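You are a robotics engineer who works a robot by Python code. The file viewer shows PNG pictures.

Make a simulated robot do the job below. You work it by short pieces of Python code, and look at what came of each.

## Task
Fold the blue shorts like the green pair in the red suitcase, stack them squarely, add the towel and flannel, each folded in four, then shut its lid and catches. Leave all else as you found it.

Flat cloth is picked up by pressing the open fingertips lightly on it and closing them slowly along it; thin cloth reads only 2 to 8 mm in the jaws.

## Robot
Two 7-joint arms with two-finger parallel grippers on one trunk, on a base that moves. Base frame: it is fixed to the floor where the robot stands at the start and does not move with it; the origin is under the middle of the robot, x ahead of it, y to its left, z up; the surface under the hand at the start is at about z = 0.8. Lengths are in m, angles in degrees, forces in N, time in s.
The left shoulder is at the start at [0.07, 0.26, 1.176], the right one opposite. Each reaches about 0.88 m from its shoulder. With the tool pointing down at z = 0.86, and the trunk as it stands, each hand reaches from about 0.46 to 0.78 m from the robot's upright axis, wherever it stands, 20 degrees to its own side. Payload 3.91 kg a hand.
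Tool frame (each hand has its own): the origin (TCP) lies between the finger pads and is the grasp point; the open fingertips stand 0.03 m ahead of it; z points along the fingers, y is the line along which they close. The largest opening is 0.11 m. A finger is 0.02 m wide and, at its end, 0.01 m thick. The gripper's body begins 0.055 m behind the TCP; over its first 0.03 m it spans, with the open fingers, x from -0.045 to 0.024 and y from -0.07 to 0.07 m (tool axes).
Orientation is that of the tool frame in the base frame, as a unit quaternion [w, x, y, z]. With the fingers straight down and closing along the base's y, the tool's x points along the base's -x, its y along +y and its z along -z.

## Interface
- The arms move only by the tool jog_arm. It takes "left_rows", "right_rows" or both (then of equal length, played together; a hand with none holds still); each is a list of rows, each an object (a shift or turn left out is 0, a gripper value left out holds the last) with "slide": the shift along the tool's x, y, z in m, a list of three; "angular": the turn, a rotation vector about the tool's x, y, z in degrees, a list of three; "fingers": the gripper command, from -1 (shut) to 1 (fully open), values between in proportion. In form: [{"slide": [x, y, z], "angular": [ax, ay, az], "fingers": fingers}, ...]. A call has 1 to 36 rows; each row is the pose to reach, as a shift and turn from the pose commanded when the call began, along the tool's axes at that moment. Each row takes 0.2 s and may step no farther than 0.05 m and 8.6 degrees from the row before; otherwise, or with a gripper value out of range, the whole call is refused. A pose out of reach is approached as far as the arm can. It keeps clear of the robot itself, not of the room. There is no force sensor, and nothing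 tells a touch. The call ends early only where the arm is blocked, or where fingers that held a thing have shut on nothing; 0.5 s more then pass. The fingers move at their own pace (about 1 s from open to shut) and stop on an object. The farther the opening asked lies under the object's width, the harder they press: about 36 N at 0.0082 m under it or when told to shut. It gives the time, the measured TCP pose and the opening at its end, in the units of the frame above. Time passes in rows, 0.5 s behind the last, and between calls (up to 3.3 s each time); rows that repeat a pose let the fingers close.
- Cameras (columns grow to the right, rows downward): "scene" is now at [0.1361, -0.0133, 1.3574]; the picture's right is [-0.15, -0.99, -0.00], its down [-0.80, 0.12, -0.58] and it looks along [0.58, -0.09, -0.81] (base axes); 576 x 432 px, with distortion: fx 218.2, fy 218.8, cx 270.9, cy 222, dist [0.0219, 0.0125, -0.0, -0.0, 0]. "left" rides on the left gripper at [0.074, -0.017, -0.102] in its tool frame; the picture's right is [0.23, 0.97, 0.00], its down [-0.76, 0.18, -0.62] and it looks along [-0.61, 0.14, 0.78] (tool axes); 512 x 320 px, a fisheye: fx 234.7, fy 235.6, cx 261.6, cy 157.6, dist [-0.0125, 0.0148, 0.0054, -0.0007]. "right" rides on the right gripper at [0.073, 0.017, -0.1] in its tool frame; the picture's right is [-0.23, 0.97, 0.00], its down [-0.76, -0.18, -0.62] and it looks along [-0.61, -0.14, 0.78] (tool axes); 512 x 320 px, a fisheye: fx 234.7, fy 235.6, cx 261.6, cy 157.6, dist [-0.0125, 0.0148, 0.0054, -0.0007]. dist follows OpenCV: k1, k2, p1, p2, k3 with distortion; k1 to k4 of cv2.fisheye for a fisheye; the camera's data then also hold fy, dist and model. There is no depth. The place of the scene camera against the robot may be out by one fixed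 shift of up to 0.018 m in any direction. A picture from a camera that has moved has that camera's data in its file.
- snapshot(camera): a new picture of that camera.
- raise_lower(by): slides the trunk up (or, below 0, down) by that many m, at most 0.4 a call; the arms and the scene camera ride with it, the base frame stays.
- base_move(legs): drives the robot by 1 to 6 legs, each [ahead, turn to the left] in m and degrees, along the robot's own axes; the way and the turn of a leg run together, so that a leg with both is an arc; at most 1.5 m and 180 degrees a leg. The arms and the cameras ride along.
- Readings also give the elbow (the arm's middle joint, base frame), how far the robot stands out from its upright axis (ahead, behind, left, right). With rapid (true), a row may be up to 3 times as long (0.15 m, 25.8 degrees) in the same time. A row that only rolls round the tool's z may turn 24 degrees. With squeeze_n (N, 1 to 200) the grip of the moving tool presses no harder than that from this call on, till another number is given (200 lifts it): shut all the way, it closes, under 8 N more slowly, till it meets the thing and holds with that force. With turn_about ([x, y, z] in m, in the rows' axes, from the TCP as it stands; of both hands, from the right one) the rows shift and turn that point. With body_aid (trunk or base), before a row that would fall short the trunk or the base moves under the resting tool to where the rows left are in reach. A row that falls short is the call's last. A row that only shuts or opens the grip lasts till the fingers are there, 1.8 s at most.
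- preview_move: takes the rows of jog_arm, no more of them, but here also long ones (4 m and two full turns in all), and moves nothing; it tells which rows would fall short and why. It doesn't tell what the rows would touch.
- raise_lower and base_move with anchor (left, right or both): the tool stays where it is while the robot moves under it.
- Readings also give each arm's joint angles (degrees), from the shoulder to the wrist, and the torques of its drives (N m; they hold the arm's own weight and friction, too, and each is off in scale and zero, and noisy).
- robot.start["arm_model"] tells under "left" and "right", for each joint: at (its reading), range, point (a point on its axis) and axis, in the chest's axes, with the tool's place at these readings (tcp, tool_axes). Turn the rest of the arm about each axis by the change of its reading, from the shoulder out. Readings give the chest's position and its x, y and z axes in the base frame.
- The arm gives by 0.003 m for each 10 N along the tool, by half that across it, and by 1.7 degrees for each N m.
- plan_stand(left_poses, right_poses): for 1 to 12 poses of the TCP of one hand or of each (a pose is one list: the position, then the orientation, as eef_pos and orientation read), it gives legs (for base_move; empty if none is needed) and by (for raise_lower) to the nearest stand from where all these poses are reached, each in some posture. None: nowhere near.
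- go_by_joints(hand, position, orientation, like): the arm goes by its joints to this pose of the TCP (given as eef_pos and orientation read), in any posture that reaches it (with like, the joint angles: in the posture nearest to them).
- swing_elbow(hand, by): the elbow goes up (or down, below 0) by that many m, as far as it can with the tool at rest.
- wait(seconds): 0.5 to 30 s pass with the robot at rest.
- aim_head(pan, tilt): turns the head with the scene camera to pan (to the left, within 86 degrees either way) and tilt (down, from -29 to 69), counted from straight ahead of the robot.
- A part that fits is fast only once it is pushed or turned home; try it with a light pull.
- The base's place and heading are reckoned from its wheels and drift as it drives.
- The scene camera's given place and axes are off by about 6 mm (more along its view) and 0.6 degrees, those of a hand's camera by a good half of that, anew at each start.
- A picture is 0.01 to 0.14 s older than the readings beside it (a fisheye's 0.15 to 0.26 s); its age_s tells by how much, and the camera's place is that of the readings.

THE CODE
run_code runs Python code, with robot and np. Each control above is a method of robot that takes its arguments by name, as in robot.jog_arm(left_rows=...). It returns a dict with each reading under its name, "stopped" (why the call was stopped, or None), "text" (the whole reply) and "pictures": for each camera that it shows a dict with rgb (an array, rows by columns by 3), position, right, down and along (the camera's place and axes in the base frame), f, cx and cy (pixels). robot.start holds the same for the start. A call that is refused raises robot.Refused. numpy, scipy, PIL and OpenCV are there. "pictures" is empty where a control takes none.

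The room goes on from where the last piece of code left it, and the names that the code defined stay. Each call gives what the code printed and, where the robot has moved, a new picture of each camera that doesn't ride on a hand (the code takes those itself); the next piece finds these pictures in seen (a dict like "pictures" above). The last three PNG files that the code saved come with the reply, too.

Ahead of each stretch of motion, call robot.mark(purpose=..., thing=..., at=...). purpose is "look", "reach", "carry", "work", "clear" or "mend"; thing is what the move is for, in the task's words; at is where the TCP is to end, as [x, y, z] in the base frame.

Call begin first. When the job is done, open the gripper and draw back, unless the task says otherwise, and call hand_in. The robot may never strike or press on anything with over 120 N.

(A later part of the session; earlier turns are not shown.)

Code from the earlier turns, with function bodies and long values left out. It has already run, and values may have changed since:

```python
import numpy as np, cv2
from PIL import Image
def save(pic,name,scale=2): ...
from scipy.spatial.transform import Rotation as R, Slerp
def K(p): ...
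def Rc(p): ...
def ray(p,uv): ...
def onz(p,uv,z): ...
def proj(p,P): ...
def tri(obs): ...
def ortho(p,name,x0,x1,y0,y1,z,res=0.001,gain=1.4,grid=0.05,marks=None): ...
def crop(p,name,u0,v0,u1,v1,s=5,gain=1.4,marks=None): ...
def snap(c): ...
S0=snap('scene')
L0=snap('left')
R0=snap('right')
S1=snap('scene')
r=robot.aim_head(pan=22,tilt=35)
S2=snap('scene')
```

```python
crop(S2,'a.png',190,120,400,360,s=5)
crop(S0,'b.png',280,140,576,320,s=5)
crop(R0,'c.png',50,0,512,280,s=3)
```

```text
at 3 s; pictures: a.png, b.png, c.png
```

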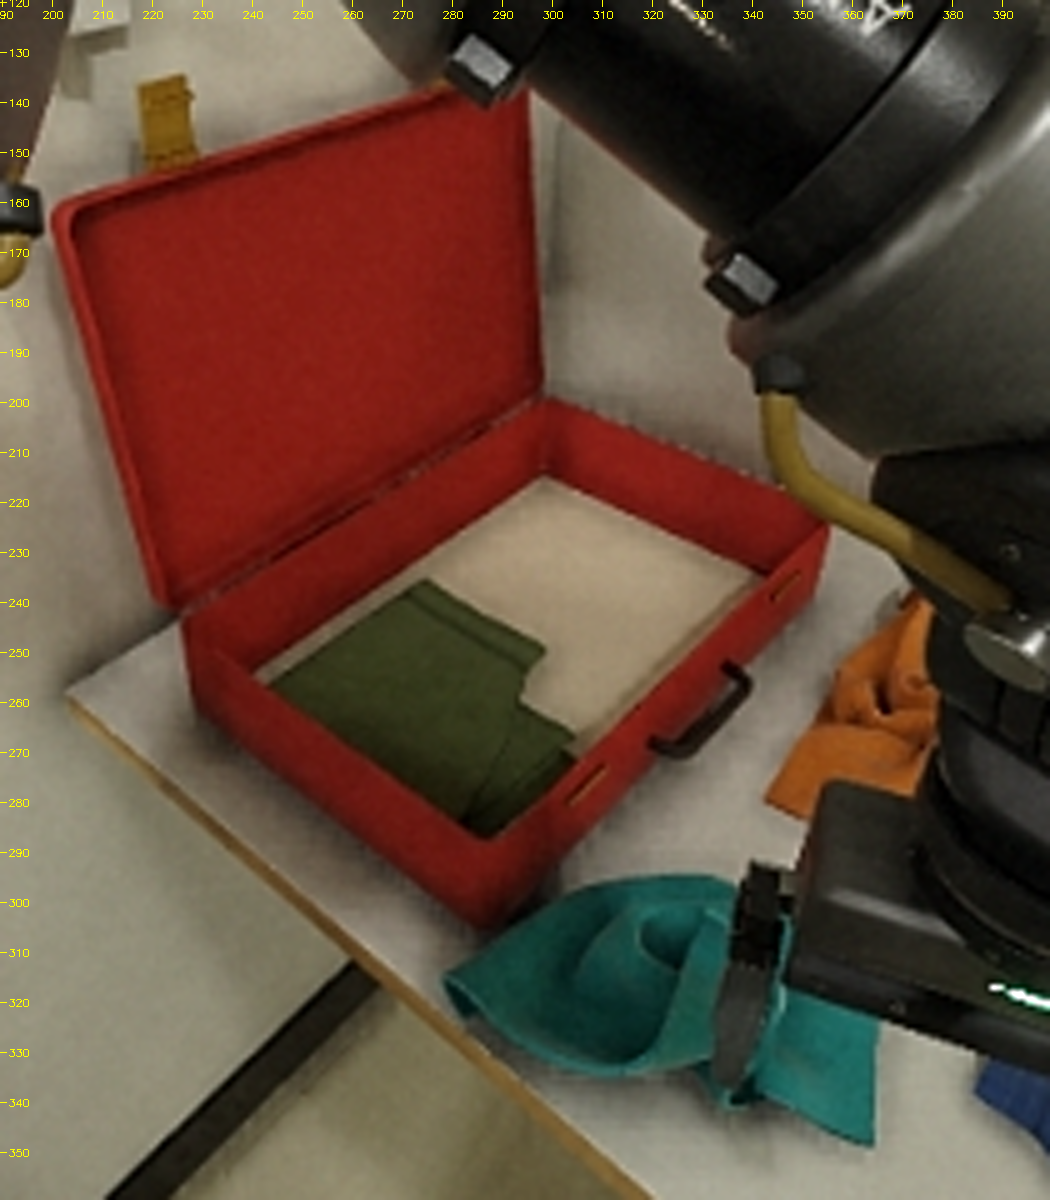

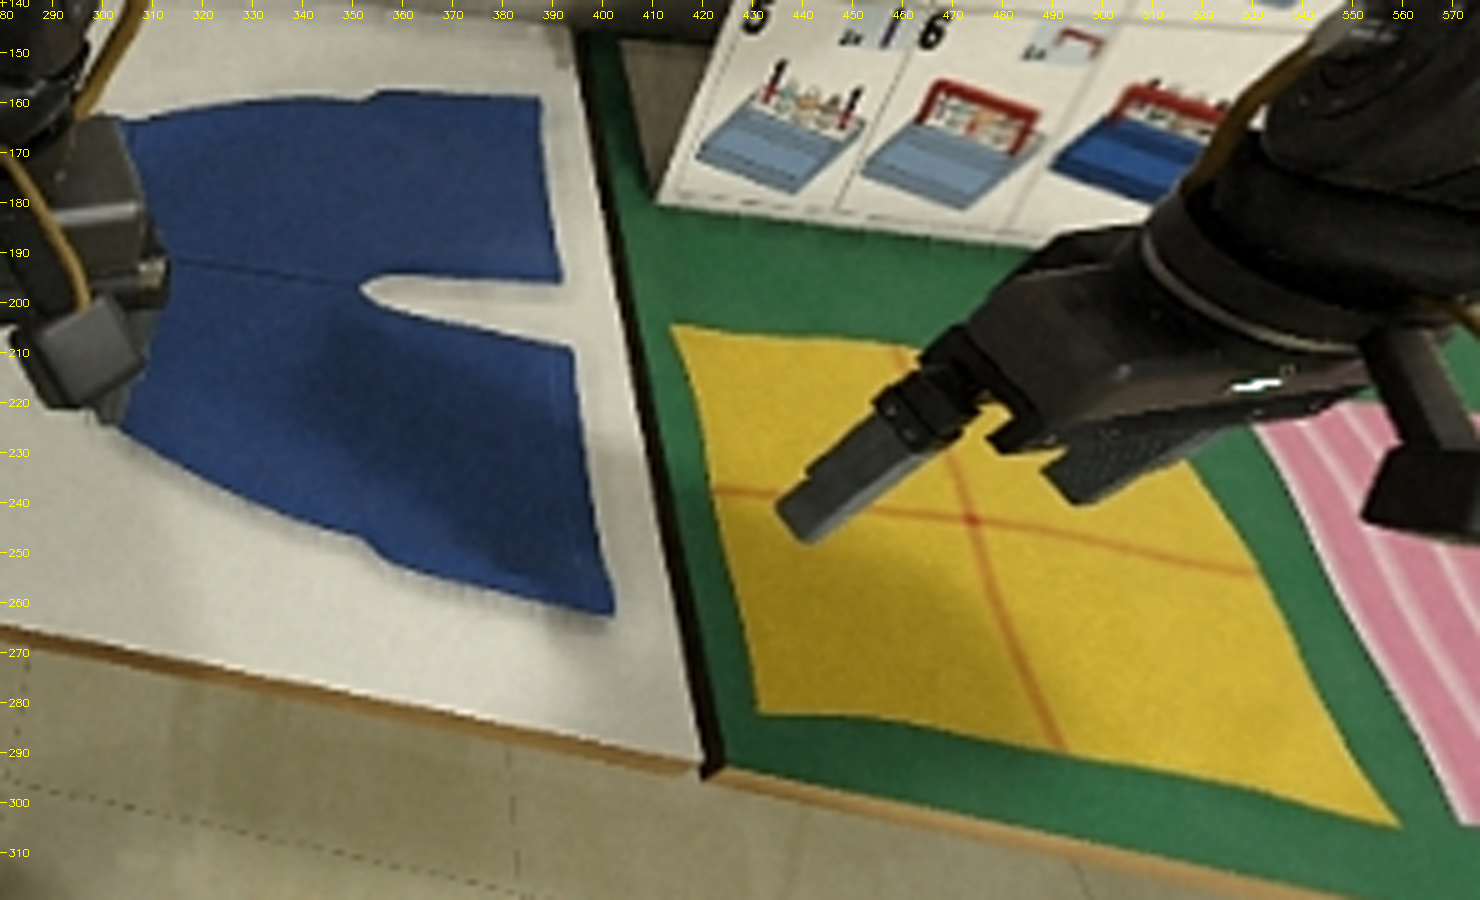

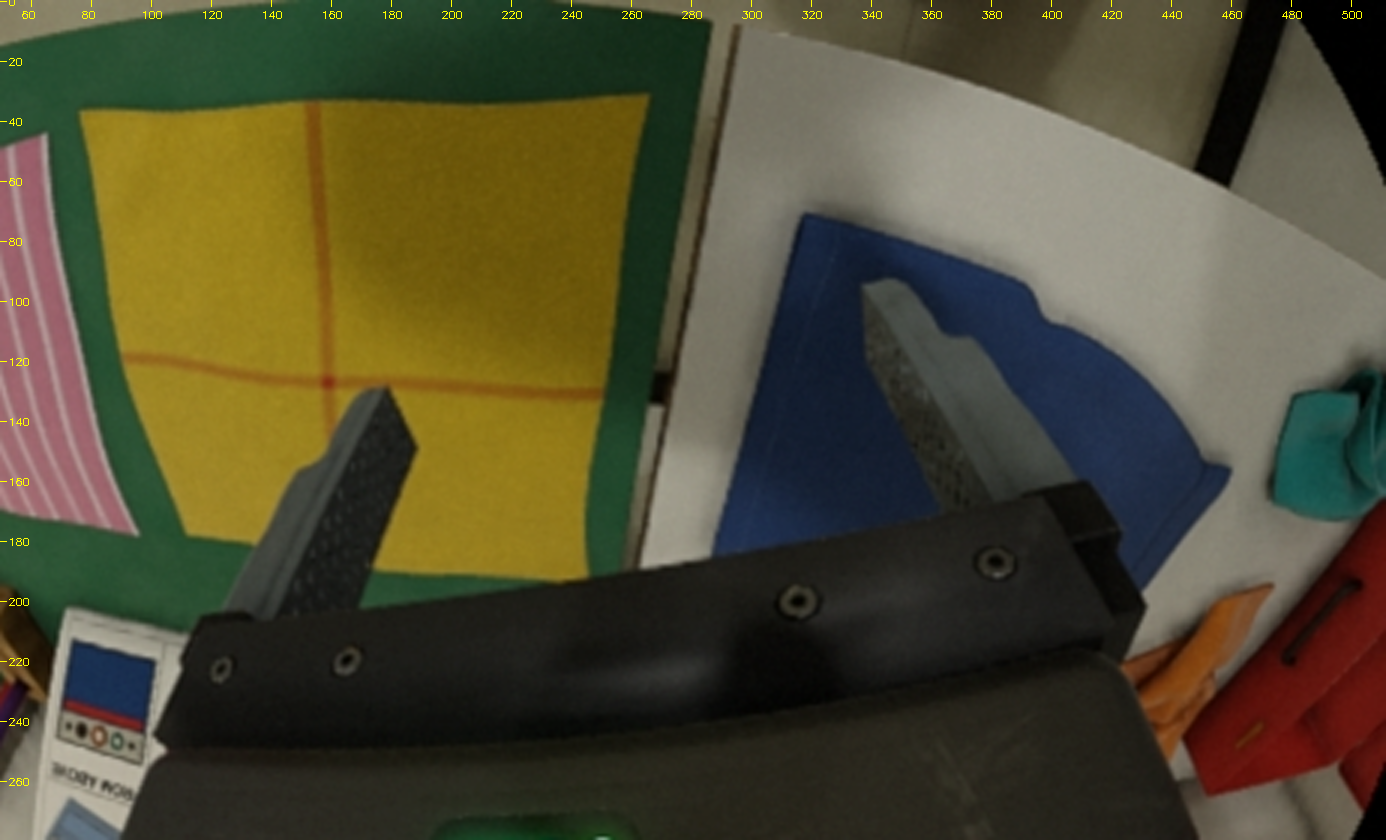

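```python
print('yellow center',tri([(S0,(474,243.5)),(R0,(158.5,127))]))
print('yellow NL',tri([(S0,(431,282)),(R0,(266,30.5))]))
print('yellow NR',tri([(S0,(560,305)),(R0,(76,36))]))
print('blue hem near',tri([(S0,(402.5,262.5)),(R0,(317.5,70.5)),(L0,(54,6.5))]))
print('blue waist near',tri([(R0,(459.5,155)),(L0,(199,130)),(S2,(384.5,338))]))
print('teal corner',tri([(S0,(274.5,233)),(R0,(480.5,130.5)),(L0,(230.5,110)),(S2,(364.5,348.5))]))
print('handle near',tri([(S0,(219,184.5)),(R0,(501,194)),(S2,(320,267.5))]))
print('handle far',tri([(S0,(228.5,165.5)),(R0,(479,219)),(S2,(335,252.5))]))
print('keeper far',tri([(S0,(234.7,146)),(R0,(465.5,245)),(S2,(346.7,236.5))]))
print('table corner',tri([(S0,(419,291)),(R0,(296,8))]))
print('case bottom',onz(S2,[(229,262),(286,305.5),(352,238.5),(298.5,214.5)],0.8))
for z in (0.87,0.88,0.89): print('case top',z,onz(S2,[(225.5,243),(286,289),(355.5,225),(299,198.5)],z))
print('table',onz(S2,[(202.5,258),(300,340)],0.8), onz(S0,[(81,226.5),(419,291),(394,145)],0.8))
```

```text
yellow center (array([ 0.36566229, -0.62382493,  0.8119157 ]), [0.0008, 0.0008])
yellow NL (array([ 0.28381226, -0.45600169,  0.79830929]), [0.0009, 0.0009])
yellow NR (array([ 0.19800198, -0.69508888,  0.80516058]), [0.0044, 0.0044])
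blue hem near (array([ 0.33898417, -0.40641843,  0.80856485]), [0.0024, 0.0017, 0.0031])
blue waist near (array([ 0.54072687, -0.12590419,  0.79850299]), [0.0012, 0.0036, 0.0047])
teal corner (array([ 0.49441568, -0.07855455,  0.79403687]), [0.0004, 0.0016, 0.004, 0.0053])
handle near (array([0.69536781, 0.08098016, 0.82939295]), [0.0015, 0.0025, 0.004])
handle far (array([0.78761006, 0.04511584, 0.8306015 ]), [0.0019, 0.003, 0.0049])
keeper far (array([0.86350825, 0.01549152, 0.85876641]), [0.0038, 0.0002, 0.0038])
table corner (array([ 0.26624858, -0.4172805 ,  0.79260509]), [0.0004, 0.0004])
case bottom [[ 0.63007937  0.40219359  0.8       ]
 [ 0.53708203  0.14678068  0.8       ]
 [ 0.94413805 -0.00966104  0.8       ]
 [ 1.03868217  0.251588    0.8       ]]
case top 0.87 [[ 0.65102445  0.42055674  0.87      ]
 [ 0.54160136  0.15115758  0.87      ]
 [ 0.94433179 -0.00890296  0.87      ]
 [ 1.07180825  0.26387586  0.87      ]]
case top 0.88 [[ 0.6413893   0.41323783  0.88      ]
 [ 0.53407009  0.14901843  0.88      ]
 [ 0.92905719 -0.00796462  0.88      ]
 [ 1.05408266  0.25956946  0.88      ]]
case top 0.89 [[ 0.63175414  0.40591891  0.89      ]
 [ 0.52653882  0.14687927  0.89      ]
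 [ 0.9137826  -0.00702628  0.89      ]
 [ 1.03635706  0.25526306  0.89      ]]
table [[0.61092024 0.50646505 0.8       ]
 [0.45434541 0.07979135 0.8       ]] [[ 0.60249442  0.49966408  0.8       ]
 [ 0.26493472 -0.41193971  0.8       ]
 [ 0.84560876 -0.63668809  0.8       ]]
at 3 s; pictures: none, as the robot has not moved
```

```python
TH=np.radians(-20.5)
RT=R.from_euler('z',TH)   # table frame -> base frame
def T2B(p): return RT.apply(np.array(p,float))
def B2T(p): return RT.inv().apply(np.array(p,float))
def picT(p):
    q=dict(p)
    for k in ('position','right','down','along'): q[k]=B2T(p[k])
    return q
def snap(c): return picT(robot.snapshot(camera=c)['pictures'][c])
S0,S1,S2,L0,R0=[picT(x) for x in (S0,S1,S2,L0,R0)]
def q2R(q): return R.from_quat([q[1],q[2],q[3],q[0]])
def R2q(r):
    q=r.as_quat(); return [float(q[3]),float(q[0]),float(q[1]),float(q[2])]
DOWN=q2R([0,0,1,0])
def ori(yaw=0,lean=0,ldir=0):
    # yaw about the vertical; lean: fingertips swing toward direction ldir (deg, table frame)
    a=np.radians(ldir); ax=np.array([np.sin(a),-np.cos(a),0])
    return R.from_rotvec(ax*np.radians(lean))*R.from_euler('z',yaw,degrees=True)*DOWN
last=r
cmd={}; grip={'left':1.0,'right':1.0}
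def meas(h,r=None):
    r=r or last
    return B2T(r[h+'_eef_pos']),RT.inv()*q2R(r[h+'_orientation'])
def sync(r):
    global last
    last=r
    for h in ('left','right'): cmd[h]=meas(h,r)
sync(r)
def W(mm): return float(np.clip(mm/55.0-1,-1,1))
def show(r=None):
    r=r or last
    for h in ('left','right'):
        p,o=meas(h,r); m=o.as_matrix()
        print(h,'p',p.round(4),'err',((p-cmd[h][0])*1000).round(1),'z',m[:,2].round(2),'y',m[:,1].round(2),'w',r[h+'_gripper_width'],'q',r[h+'_joint angles'],'elb',B2T(r[h+'_elbow']).round(2))
    x,y,hd=r['robot x, y, heading']
    print('base',B2T([x,y,0])[:2].round(3),round(hd-np.degrees(TH),1),'chest z',r['chest position'][2],'t',r['clock'],'stopped',r['stopped'])
def mark(purpose,thing,at): robot.mark(purpose=purpose,thing=thing,at=[round(float(x),4) for x in T2B(at)])
def torows(h,poses):
    p0,o0=cmd[h]; rows=[]
    for p,o,g in poses:
        rows.append({'slide':[float(x) for x in o0.inv().apply(np.array(p)-p0)],'angular':[float(x) for x in np.degrees((o0.inv()*o).as_rotvec())],'fingers':float(g)})
    return rows
from scipy.interpolate import PchipInterpolator
def path(wps,step=0.04,astep=7.5,ease=True,nmin=1):
    # wps: {hand:[(p,o,g),...]} equal lengths; smooth path from the commanded poses
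    hs=list(wps); n=len(wps[hs[0]]); full={}
    for h in hs:
        L=[(cmd[h][0],cmd[h][1],grip[h])]
        for w in wps[h]:
            w=list(w)+[None]*(3-len(w))
            L.append((L[-1][0] if w[0] is None else np.array(w[0],float),L[-1][1] if w[1] is None else w[1],L[-1][2] if w[2] is None else w[2]))
        full[h]=L
    d=[max(max(np.linalg.norm(full[h][i+1][0]-full[h][i][0])/step,np.degrees((full[h][i][1].inv()*full[h][i+1][1]).magnitude())/astep,0.05) for h in hs) for i in range(n)]
    s=np.r_[0,np.cumsum(d)]
    N=max(nmin,int(np.ceil(s[-1]))+(1 if ease else 0))
    while True:
        wts=np.ones(N)
        if ease and N>=3: wts[0]=0.55; wts[-1]=0.45
        t=np.minimum(np.cumsum(wts)/wts.sum()*s[-1],s[-1]); out={}; ok=True
        for h in hs:
            P=PchipInterpolator(s,np.array([w[0] for w in full[h]]))(t)
            O=Slerp(s,R.concatenate([w[1] for w in full[h]]))(t)
            G=np.interp(t,s,[w[2] for w in full[h]])
            out[h]=[(P[i],O[i],G[i]) for i in range(N)]
            pp=[cmd[h]+(0,)]+out[h]
            for a,b in zip(pp,pp[1:]):
                if np.linalg.norm(a[0]-b[0])>0.049 or np.degrees((a[1].inv()*b[1]).magnitude())>8.5: ok=False
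        if ok: return out
        N+=1
def play(ps,**kw):
    global last
    hs=list(ps); N=len(ps[hs[0]]); k=int(np.ceil(N/36)); sz=int(np.ceil(N/k))
    for i in range(0,N,sz):
        a={h+'_rows':torows(h,ps[h][i:i+sz]) for h in hs}
        r=robot.jog_arm(**a,**kw); last=r
        for h in hs:
            e=ps[h][i:i+sz][-1]; cmd[h]=(np.array(e[0]),e[1]); grip[h]=e[2]
        if r['stopped']:
            print('STOPPED',r['stopped']); print(r['text']); sync(r); return r
    return r
def prev(ps):
    hs=list(ps); N=len(ps[hs[0]]); idx=sorted(set(np.linspace(0,N-1,min(N,36)).round().astype(int)))
    r=robot.preview_move(**{h+'_rows':torows(h,[ps[h][i] for i in idx]) for h in hs})
    print(N,'rows:',r['text'][:900]); return r
def go(step=0.04,astep=7.5,ease=True,nmin=1,kw={},**wps):
    return play(path(wps,step,astep,ease,nmin),**kw)
show()
ps=path({'left':[((0.44,0.25,1.03),ori(12,0)),((0.53,0.45,1.0),ori(0,-10))]})
prev(ps)
ortho(S0,'o0.png',0.35,1.0,-0.9,0.7,0.8,res=0.001)
ortho(S1,'o1.png',0.35,1.0,-1.1,0.5,0.8,res=0.001)
```

```text
left p [0.3774 0.0865 1.0321] err [0. 0. 0.] z [-0.  0. -1.] y [-0.35  0.94  0.  ] w 0.1098 q [133.7, -10.4, -115.5, 109.6, -43.8, 29.8, -147.3] elb [0.27 0.27 1.42]
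right p [ 0.4647 -0.3273  0.968 ] err [0. 0. 0.] z [ 0.  0. -1.] y [-0.35  0.94  0.  ] w 0.1098 q [-17.4, 112.3, 11.3, 135.5, -69.7, 9.6, 142.7] elb [ 0.35 -0.52  1.31]
base [-0.002 -0.001] 20.5 chest z 1.1757 t 3.4 stopped None
11 rows: left hand would fall short: row 5, 6, 7, 8, 9, 10, 11 (row 5: joint 3, 7 at its end (1 is at the shoulder); short by 0.009 m and 1.0 degrees; another posture of the arm reaches the last pose; with body_aid the robot looks for a place from which the rows are in reach)
at 3 s; pictures: scene, o0.png, o1.png
```

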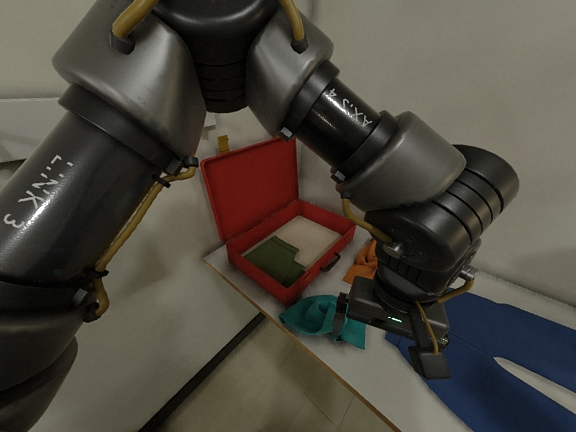

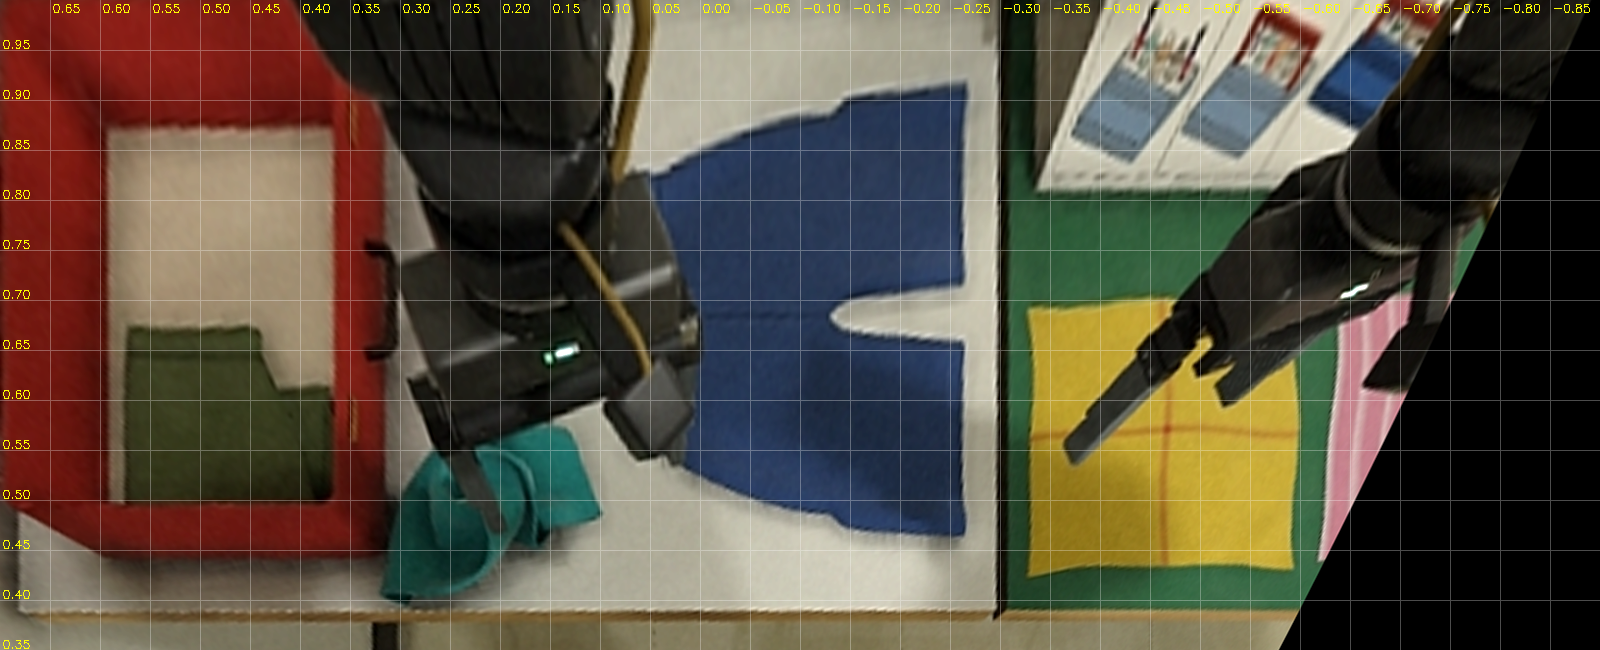

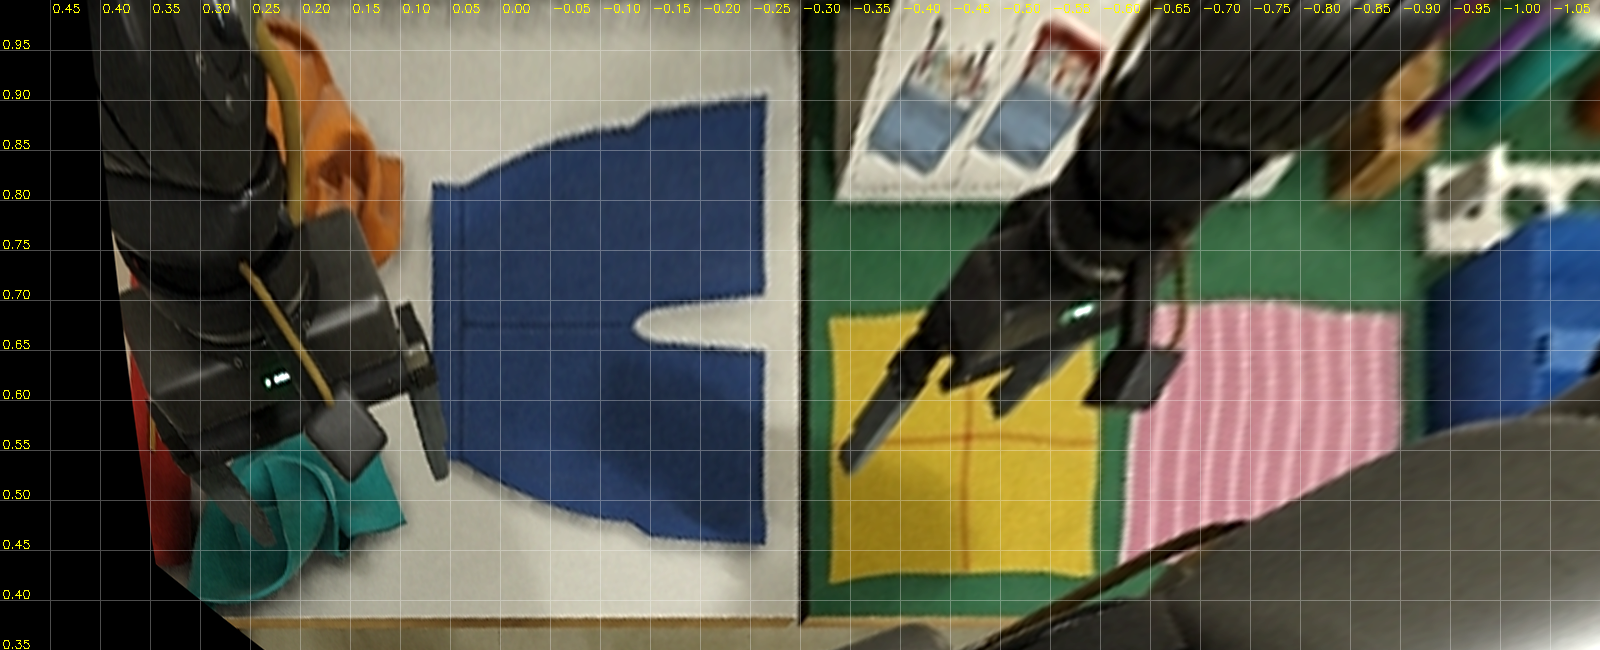

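```python
AM=robot.start['arm_model']
def rot(a,t):
    a=np.array(a,float); a=a/np.linalg.norm(a); Kx=np.array([[0,-a[2],a[1]],[a[2],0,-a[0]],[-a[1],a[0],0]])
    return np.eye(3)+np.sin(t)*Kx+(1-np.cos(t))*Kx@Kx
def fk(h,q,jac=False):
    m=AM[h]; Rm=np.eye(3); t=np.zeros(3); pts=[]; axs=[]
    for i in range(7):
        a=np.array(m['axis'][i]); p=np.array(m['point'][i])
        pts.append(Rm@p+t); axs.append(Rm@a)
        Ri=rot(a,np.radians(q[i]-m['at'][i])); t=Rm@(p-Ri@p)+t; Rm=Rm@Ri
    P=Rm@np.array(m['tcp'])+t; O=Rm@np.array(m['tool_axes']).T
    if jac:
        J=np.array([np.r_[np.cross(a,P-p),a] for a,p in zip(axs,pts)]).T
        return P,O,np.array(pts),J
    return P,O,np.array(pts)
def stand_now():
    c=B2T(last['chest position']); return (c[0],c[1],c[2],last['robot x, y, heading'][2]-np.degrees(TH))
def ik(h,p,o,q0,stand=None,it=60,center=0.3):
    st=stand or stand_now(); Rz=R.from_euler('z',st[3],degrees=True)
    pc=Rz.inv().apply(np.array(p)-np.array(st[:3])); oc=(Rz.inv()*o).as_matrix()
    rg=np.array(AM[h]['range']); q=np.array(q0,float); mid=rg.mean(1); half=(rg[:,1]-rg[:,0])/2
    for k in range(it):
        P,O,pts,J=fk(h,q,True)
        e=np.r_[pc-P,R.from_matrix(oc@O.T).as_rotvec()*0.3]; J=J.copy(); J[3:]*=0.3
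        Ji=J.T@np.linalg.inv(J@J.T+1e-4*np.eye(6))
        x=(q-mid)/half; dq=Ji@e
        if k<it-8: dq=dq+(np.eye(7)-np.linalg.pinv(J)@J)@(-center*x**5)
        dq=np.degrees(dq); dq*=min(1,15/max(1e-9,np.abs(dq).max()))
        q=np.clip(q+dq,rg[:,0],rg[:,1])
    P,O,pts=fk(h,q); err=np.linalg.norm(pc-P)+0.3*np.linalg.norm(R.from_matrix(oc@O.T).as_rotvec())
    marg=np.minimum(q-rg[:,0],rg[:,1]-q).min()
    return q,err,marg,Rz.apply(pts[3])+np.array(st[:3])
rng=np.random.default_rng(0)
def iks(h,p,o,stand=None,n=25):
    rg=np.array(AM[h]['range']); out=[]
    for i in range(n):
        q,e,m,el=ik(h,p,o,rng.uniform(rg[:,0],rg[:,1]),stand)
        if e<0.002 and not any(np.abs(q-x[0]).max()<25 for x in out): out.append((q,m,el))
    out.sort(key=lambda x:-x[1])
    for q,m,el in out: print('  ',q.round(0),'margin',round(m),'elbow',el.round(2))
    return out
print(fk('left',[0]*7)[2].round(3),fk('left',[0]*7)[0].round(3),fk('left',[0]*7)[1].round(2))
print(fk('right',[0]*7)[2].round(3),fk('right',[0]*7)[0].round(3),fk('right',[0]*7)[1].round(2))
for yaw in (0,-90,90,180):
    print('look yaw',yaw); iks('left',(0.53,0.45,1.0),ori(yaw,0))
stA=(0.18,-0.05,1.176,0)
for yaw in (0,-90,90,180):
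    print('A left yaw',yaw); iks('left',(0.78,0.05,0.83),ori(yaw,0),stA)
    print('A right yaw',yaw); iks('right',(0.87,-0.24,0.83),ori(yaw,0),stA)
print(robot.plan_stand(left_poses=[list(T2B((0.78,0.05,0.83)))+R2q(RT*ori(0))],right_poses=[list(T2B((0.87,-0.24,0.83)))+R2q(RT*ori(0))]))
```

```text
[[ 0.07   0.188  0.   ]
 [ 0.07   0.26  -0.   ]
 [ 0.07   0.26  -0.114]
 [ 0.101  0.26  -0.378]
 [ 0.07   0.26  -0.611]
 [ 0.07   0.26  -0.688]
 [ 0.07   0.26  -0.743]] [ 0.07   0.26  -0.878] [[-1. -0.  0.]
 [-0.  1. -0.]
 [-0. -0. -1.]]
[[ 0.07  -0.188  0.   ]
 [ 0.07  -0.26   0.   ]
 [ 0.07  -0.26  -0.113]
 [ 0.101 -0.26  -0.378]
 [ 0.07  -0.26  -0.61 ]
 [ 0.07  -0.26  -0.688]
 [ 0.07  -0.26  -0.743]] [ 0.07  -0.26  -0.878] [[-1. -0.  0.]
 [-0.  1. -0.]
 [-0. -0. -1.]]
look yaw 0
   [ 111.   14. -124.   60.  -75.   31.  114.] margin 9 elbow [0.29 0.45 1.29]
   [ 110.  -19.  122.   59.   78.   29. -149.] margin 4 elbow [0.34 0.3  1.28]
look yaw -90
   [ 111.   13. -126.   61.  -73.   33.   26.] margin 11 elbow [0.28 0.45 1.3 ]
   [113. -17. 131.  63.  69.  35. 116.] margin 6 elbow [0.33 0.31 1.3 ]
look yaw 90
   [ 114.   12. -134.   65.  -65.   37. -149.] margin 13 elbow [0.28 0.45 1.31]
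   [112. -18. 129.  62.  72.  34. -63.] margin 5 elbow [0.33 0.3  1.3 ]
look yaw 180
   [ 111.   13. -126.   61.  -73.   33.  -64.] margin 11 elbow [0.28 0.45 1.3 ]
   [112. -18. 129.  62.  72.  34.  27.] margin 5 elbow [0.33 0.3  1.3 ]
A left yaw 0
   [  88.    6. -105.   64.  -75.    4.  149.] margin 9 elbow [0.63 0.22 1.15]
A right yaw 0
   [  88.   -3. -132.   26.  -67.   35.  127.] margin 15 elbow [ 0.63 -0.27  1.14]
   [  87.  -10.  130.   24.   68.   35. -112.] margin 13 elbow [ 0.63 -0.27  1.14]
   [  53.   -5.  -12.   51.   26. -105.  -14.] margin 10 elbow [ 0.57 -0.27  0.98]
   [  53.   -5.    4.   51.  -24. -105.   26.] margin 10 elbow [ 0.57 -0.28  0.97]
A left yaw -90
   [  91.    5. -113.   67.  -69.   10.   63.] margin 15 elbow [0.63 0.22 1.17]
A right yaw -90
   [ 88. -10. 131.  25.  67.  35. -24.] margin 13 elbow [ 0.63 -0.27  1.14]
   [  57.   -4.    9.   41.  -50. -103.  137.] margin 12 elbow [ 0.58 -0.29  1.  ]
   [  91.   -1. -137.   35.  -59.   37. -134.] margin 10 elbow [ 0.63 -0.28  1.16]
   [  52.   -5.   -2.   53.   -5. -105.  100.] margin 10 elbow [ 0.57 -0.27  0.97]
A left yaw 90
   [  93.    5. -116.   68.  -67.   12. -115.] margin 17 elbow [0.63 0.21 1.18]
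A right yaw 90
   [ 68.   1.  -4.  21. -69. -86. -20.] margin 15 elbow [ 0.61 -0.31  1.06]
   [  89.   -2. -133.   29.  -64.   36.   40.] margin 14 elbow [ 0.63 -0.28  1.15]
   [  55.   -5.    7.   48.  -36. -105.  -55.] margin 10 elbow [ 0.58 -0.28  0.98]
   [  52.   -5.   -7.   53.   10. -105.  -91.] margin 10 elbow [ 0.57 -0.27  0.97]
   [ 91. -12. 138.  35.  59.  38. 146.] margin 9 elbow [ 0.62 -0.25  1.16]
A left yaw 180
   [  91.    5. -114.   67.  -69.   10.  -27.] margin 15 elbow [0.63 0.22 1.17]
A right yaw 180
   [  68.    1.   -4.   20.  -69.  -86. -110.] margin 15 elbow [ 0.61 -0.31  1.06]
   [  89.   -2. -133.   29.  -64.   36.  -50.] margin 14 elbow [ 0.63 -0.28  1.15]
   [ 88. -10. 131.  26.  67.  35.  66.] margin 13 elbow [ 0.63 -0.27  1.14]
   [ 66. -12.  -3.  22.  68. -88. 124.] margin 11 elbow [ 0.6  -0.23  1.06]
{'stopped': None, 'text': 'legs: [[0.0, -45.0], [0.3182, 0.0], [0.0, 45.0]]\nby: 0.0', 'legs': [[0.0, -45.0], [0.3182, 0.0], [0.0, 45.0]], 'by': 0.0, 'pictures': {}}
at 3 s; pictures: scene
```

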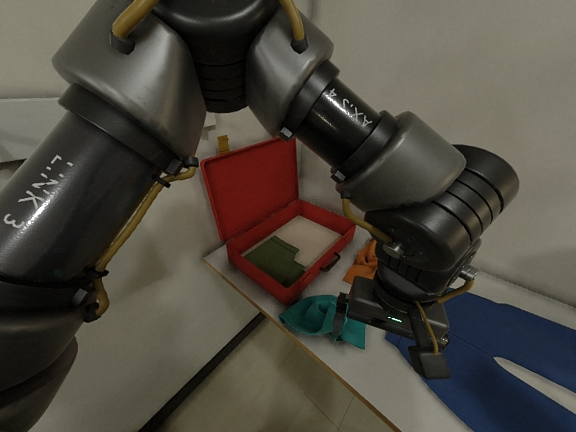

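```python
mark('reach','blue shorts',(0.585,-0.015,1.10))
r=robot.raise_lower(by=0.07); sync(r)
r=robot.base_move(legs=[[0.2,-20.5]]); sync(r); show()
r=robot.aim_head(pan=10,tilt=58); sync(r)
S3=snap('scene'); save(S3,'s.png',3)
L3=snap('left'); R3=snap('right'); save(L3,'l.png'); save(R3,'r.png')
```

```text
left p [ 0.5753 -0.0162  1.1013] err [0. 0. 0.] z [-0.  0. -1.] y [-0.  1.  0.] w 0.1098 q [133.7, -10.3, -115.4, 109.7, -43.9, 29.9, -147.3] elb [0.53 0.2  1.49]
right p [ 0.5132 -0.4349  1.0368] err [0. 0. 0.] z [-0.  0. -1.] y [-0.  1.  0.] w 0.1098 q [-17.3, 112.2, 11.3, 135.5, -69.8, 9.7, 142.7] elb [ 0.33 -0.57  1.38]
base [0.19  0.034] -0.1 chest z 1.2452 t 6.9 stopped None
at 8 s; pictures: scene, s.png, l.png, r.png
```

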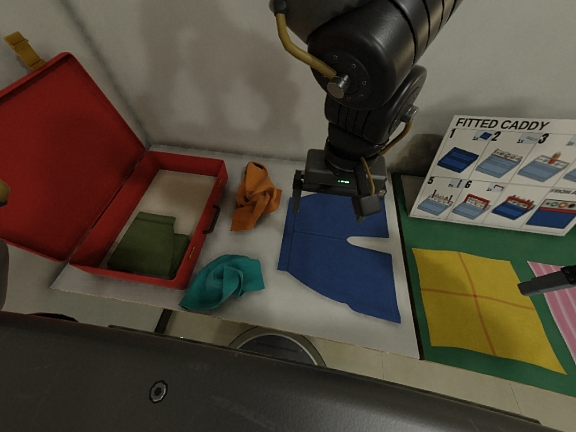

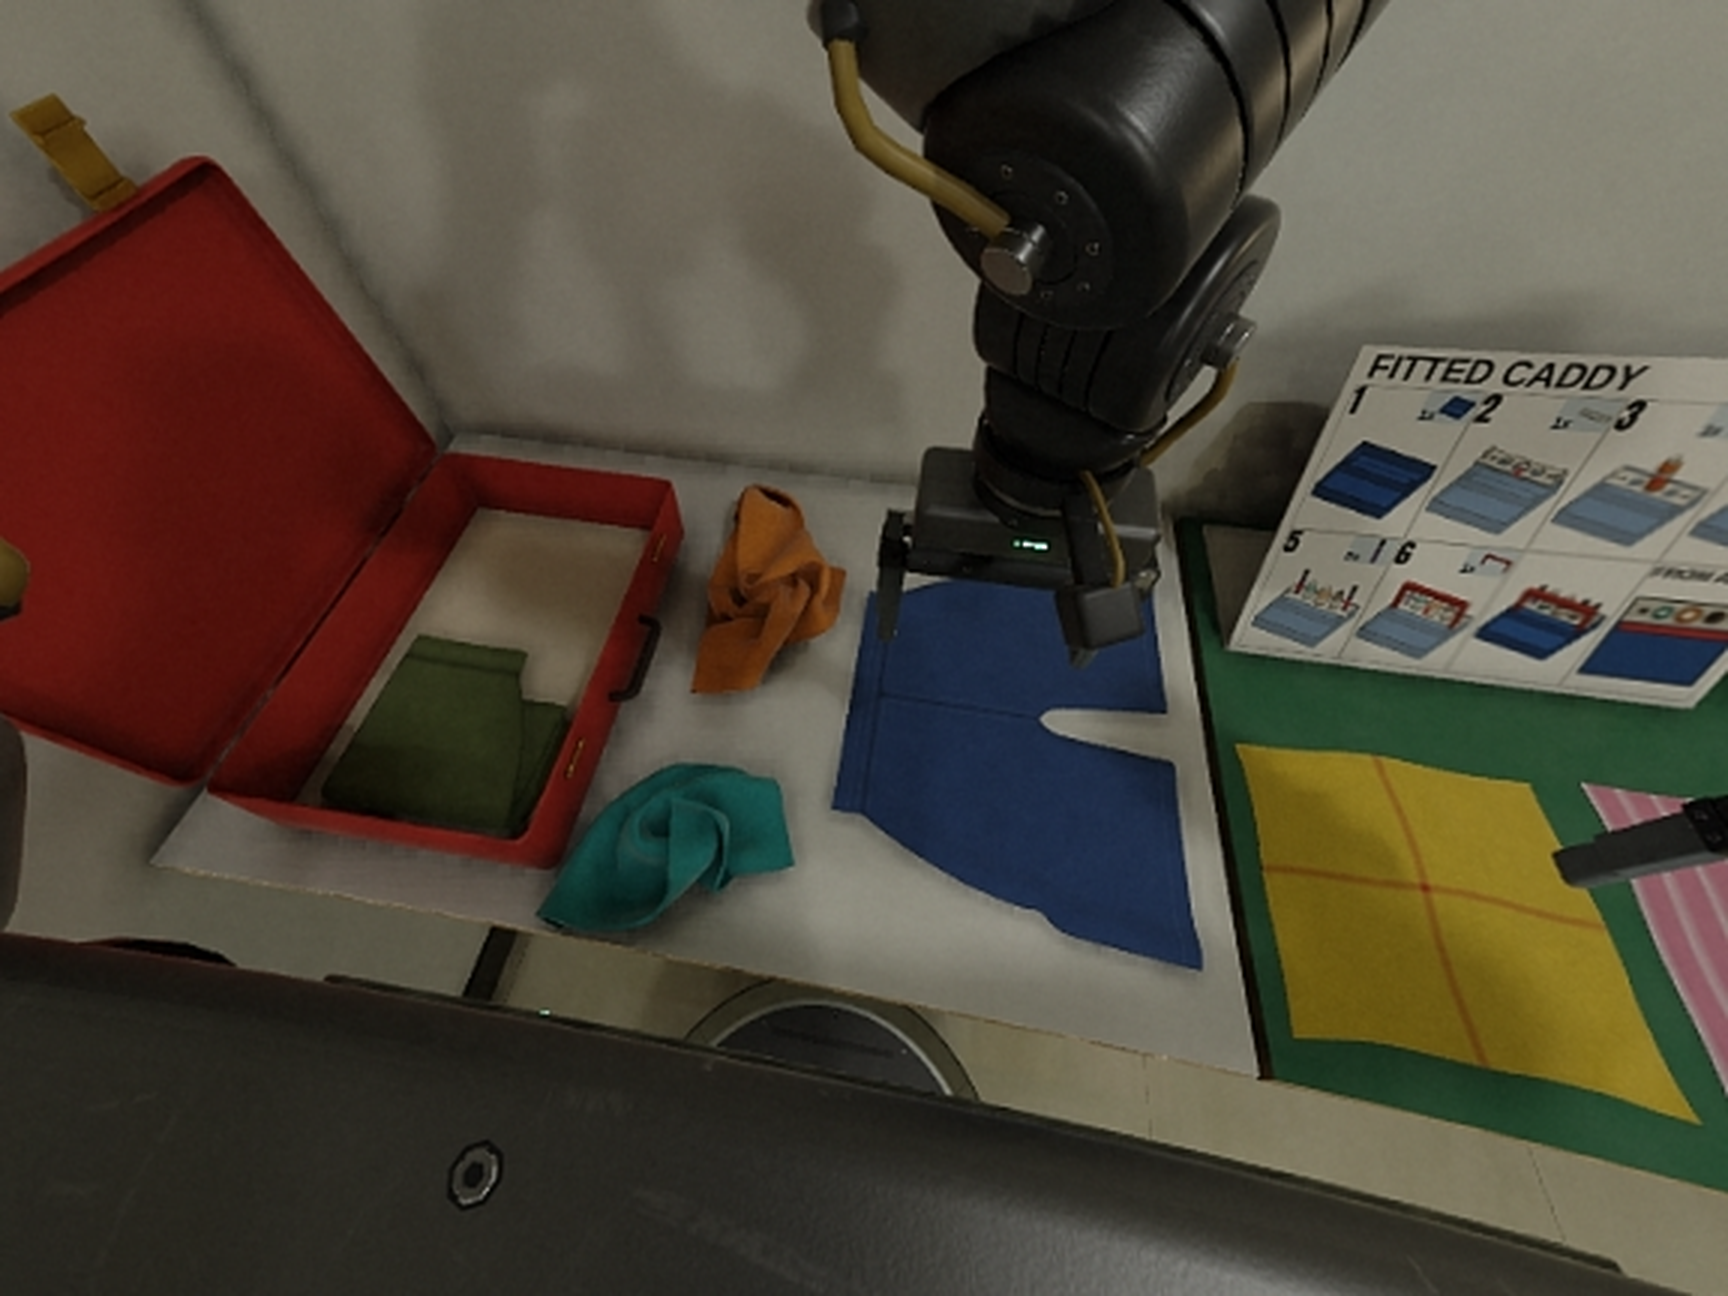

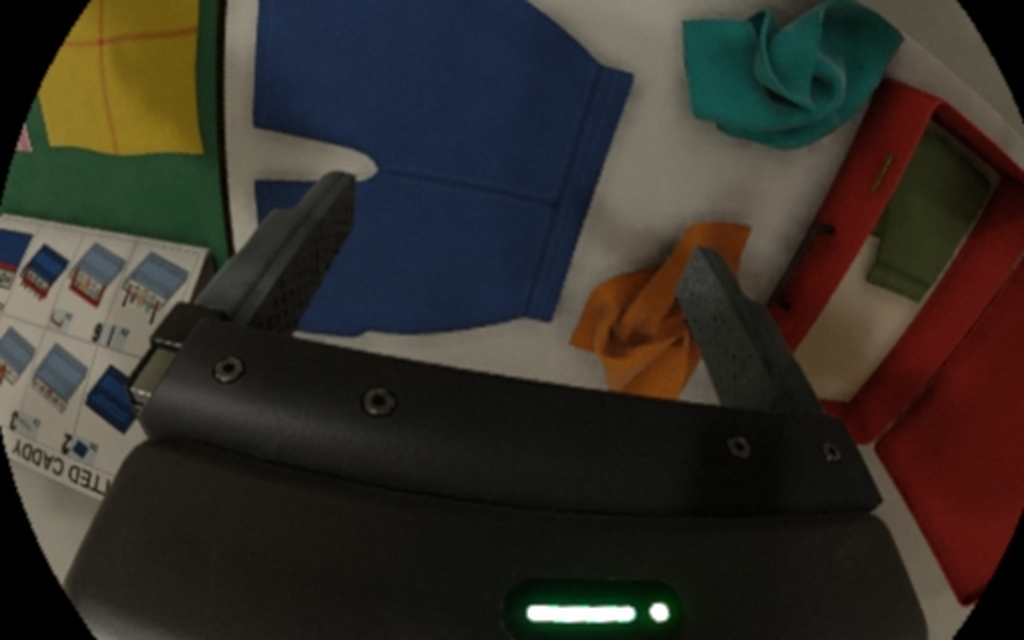

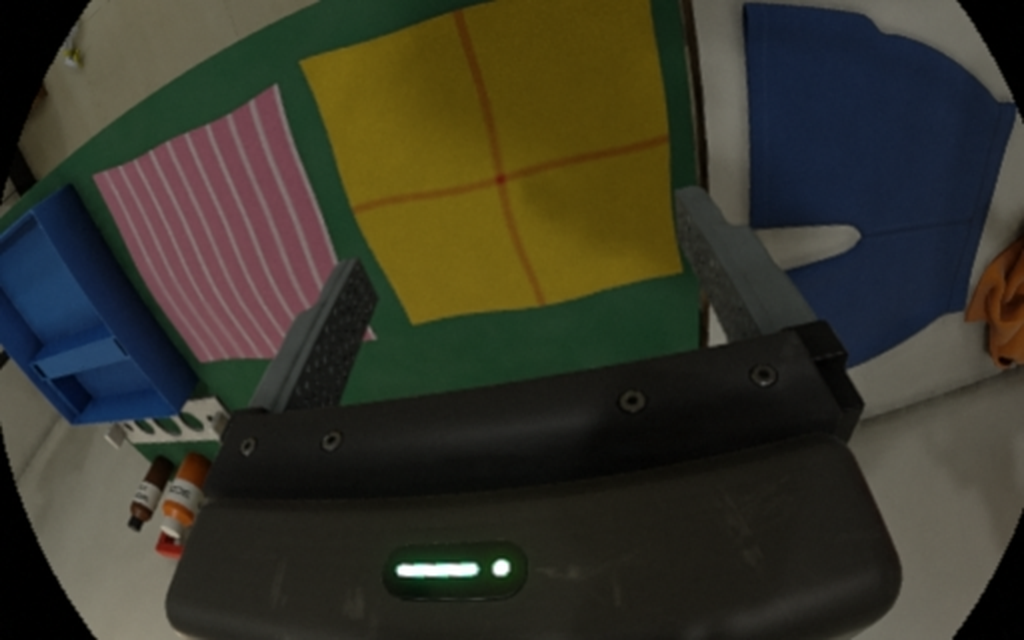

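```python
crop(S3,'a.png',90,150,290,320,s=7,gain=1.7)
crop(L3,'b.png',270,0,512,215,s=6,gain=1.8)
ortho(S3,'o0.png',0.35,1.05,-0.9,0.7,0.8,res=0.001)
for yaw in (60,90,110):
    ps=path({'left':[((0.58,0.13,1.0),ori(yaw*0.6)),((0.56,0.25,0.98),ori(yaw)),((0.56,0.43,1.0),ori(yaw))]}); prev(ps)
```

```text
14 rows: every row is in reach
18 rows: every row is in reach
21 rows: every row is in reach
at 8 s; pictures: scene, a.png, b.png, o0.png
```

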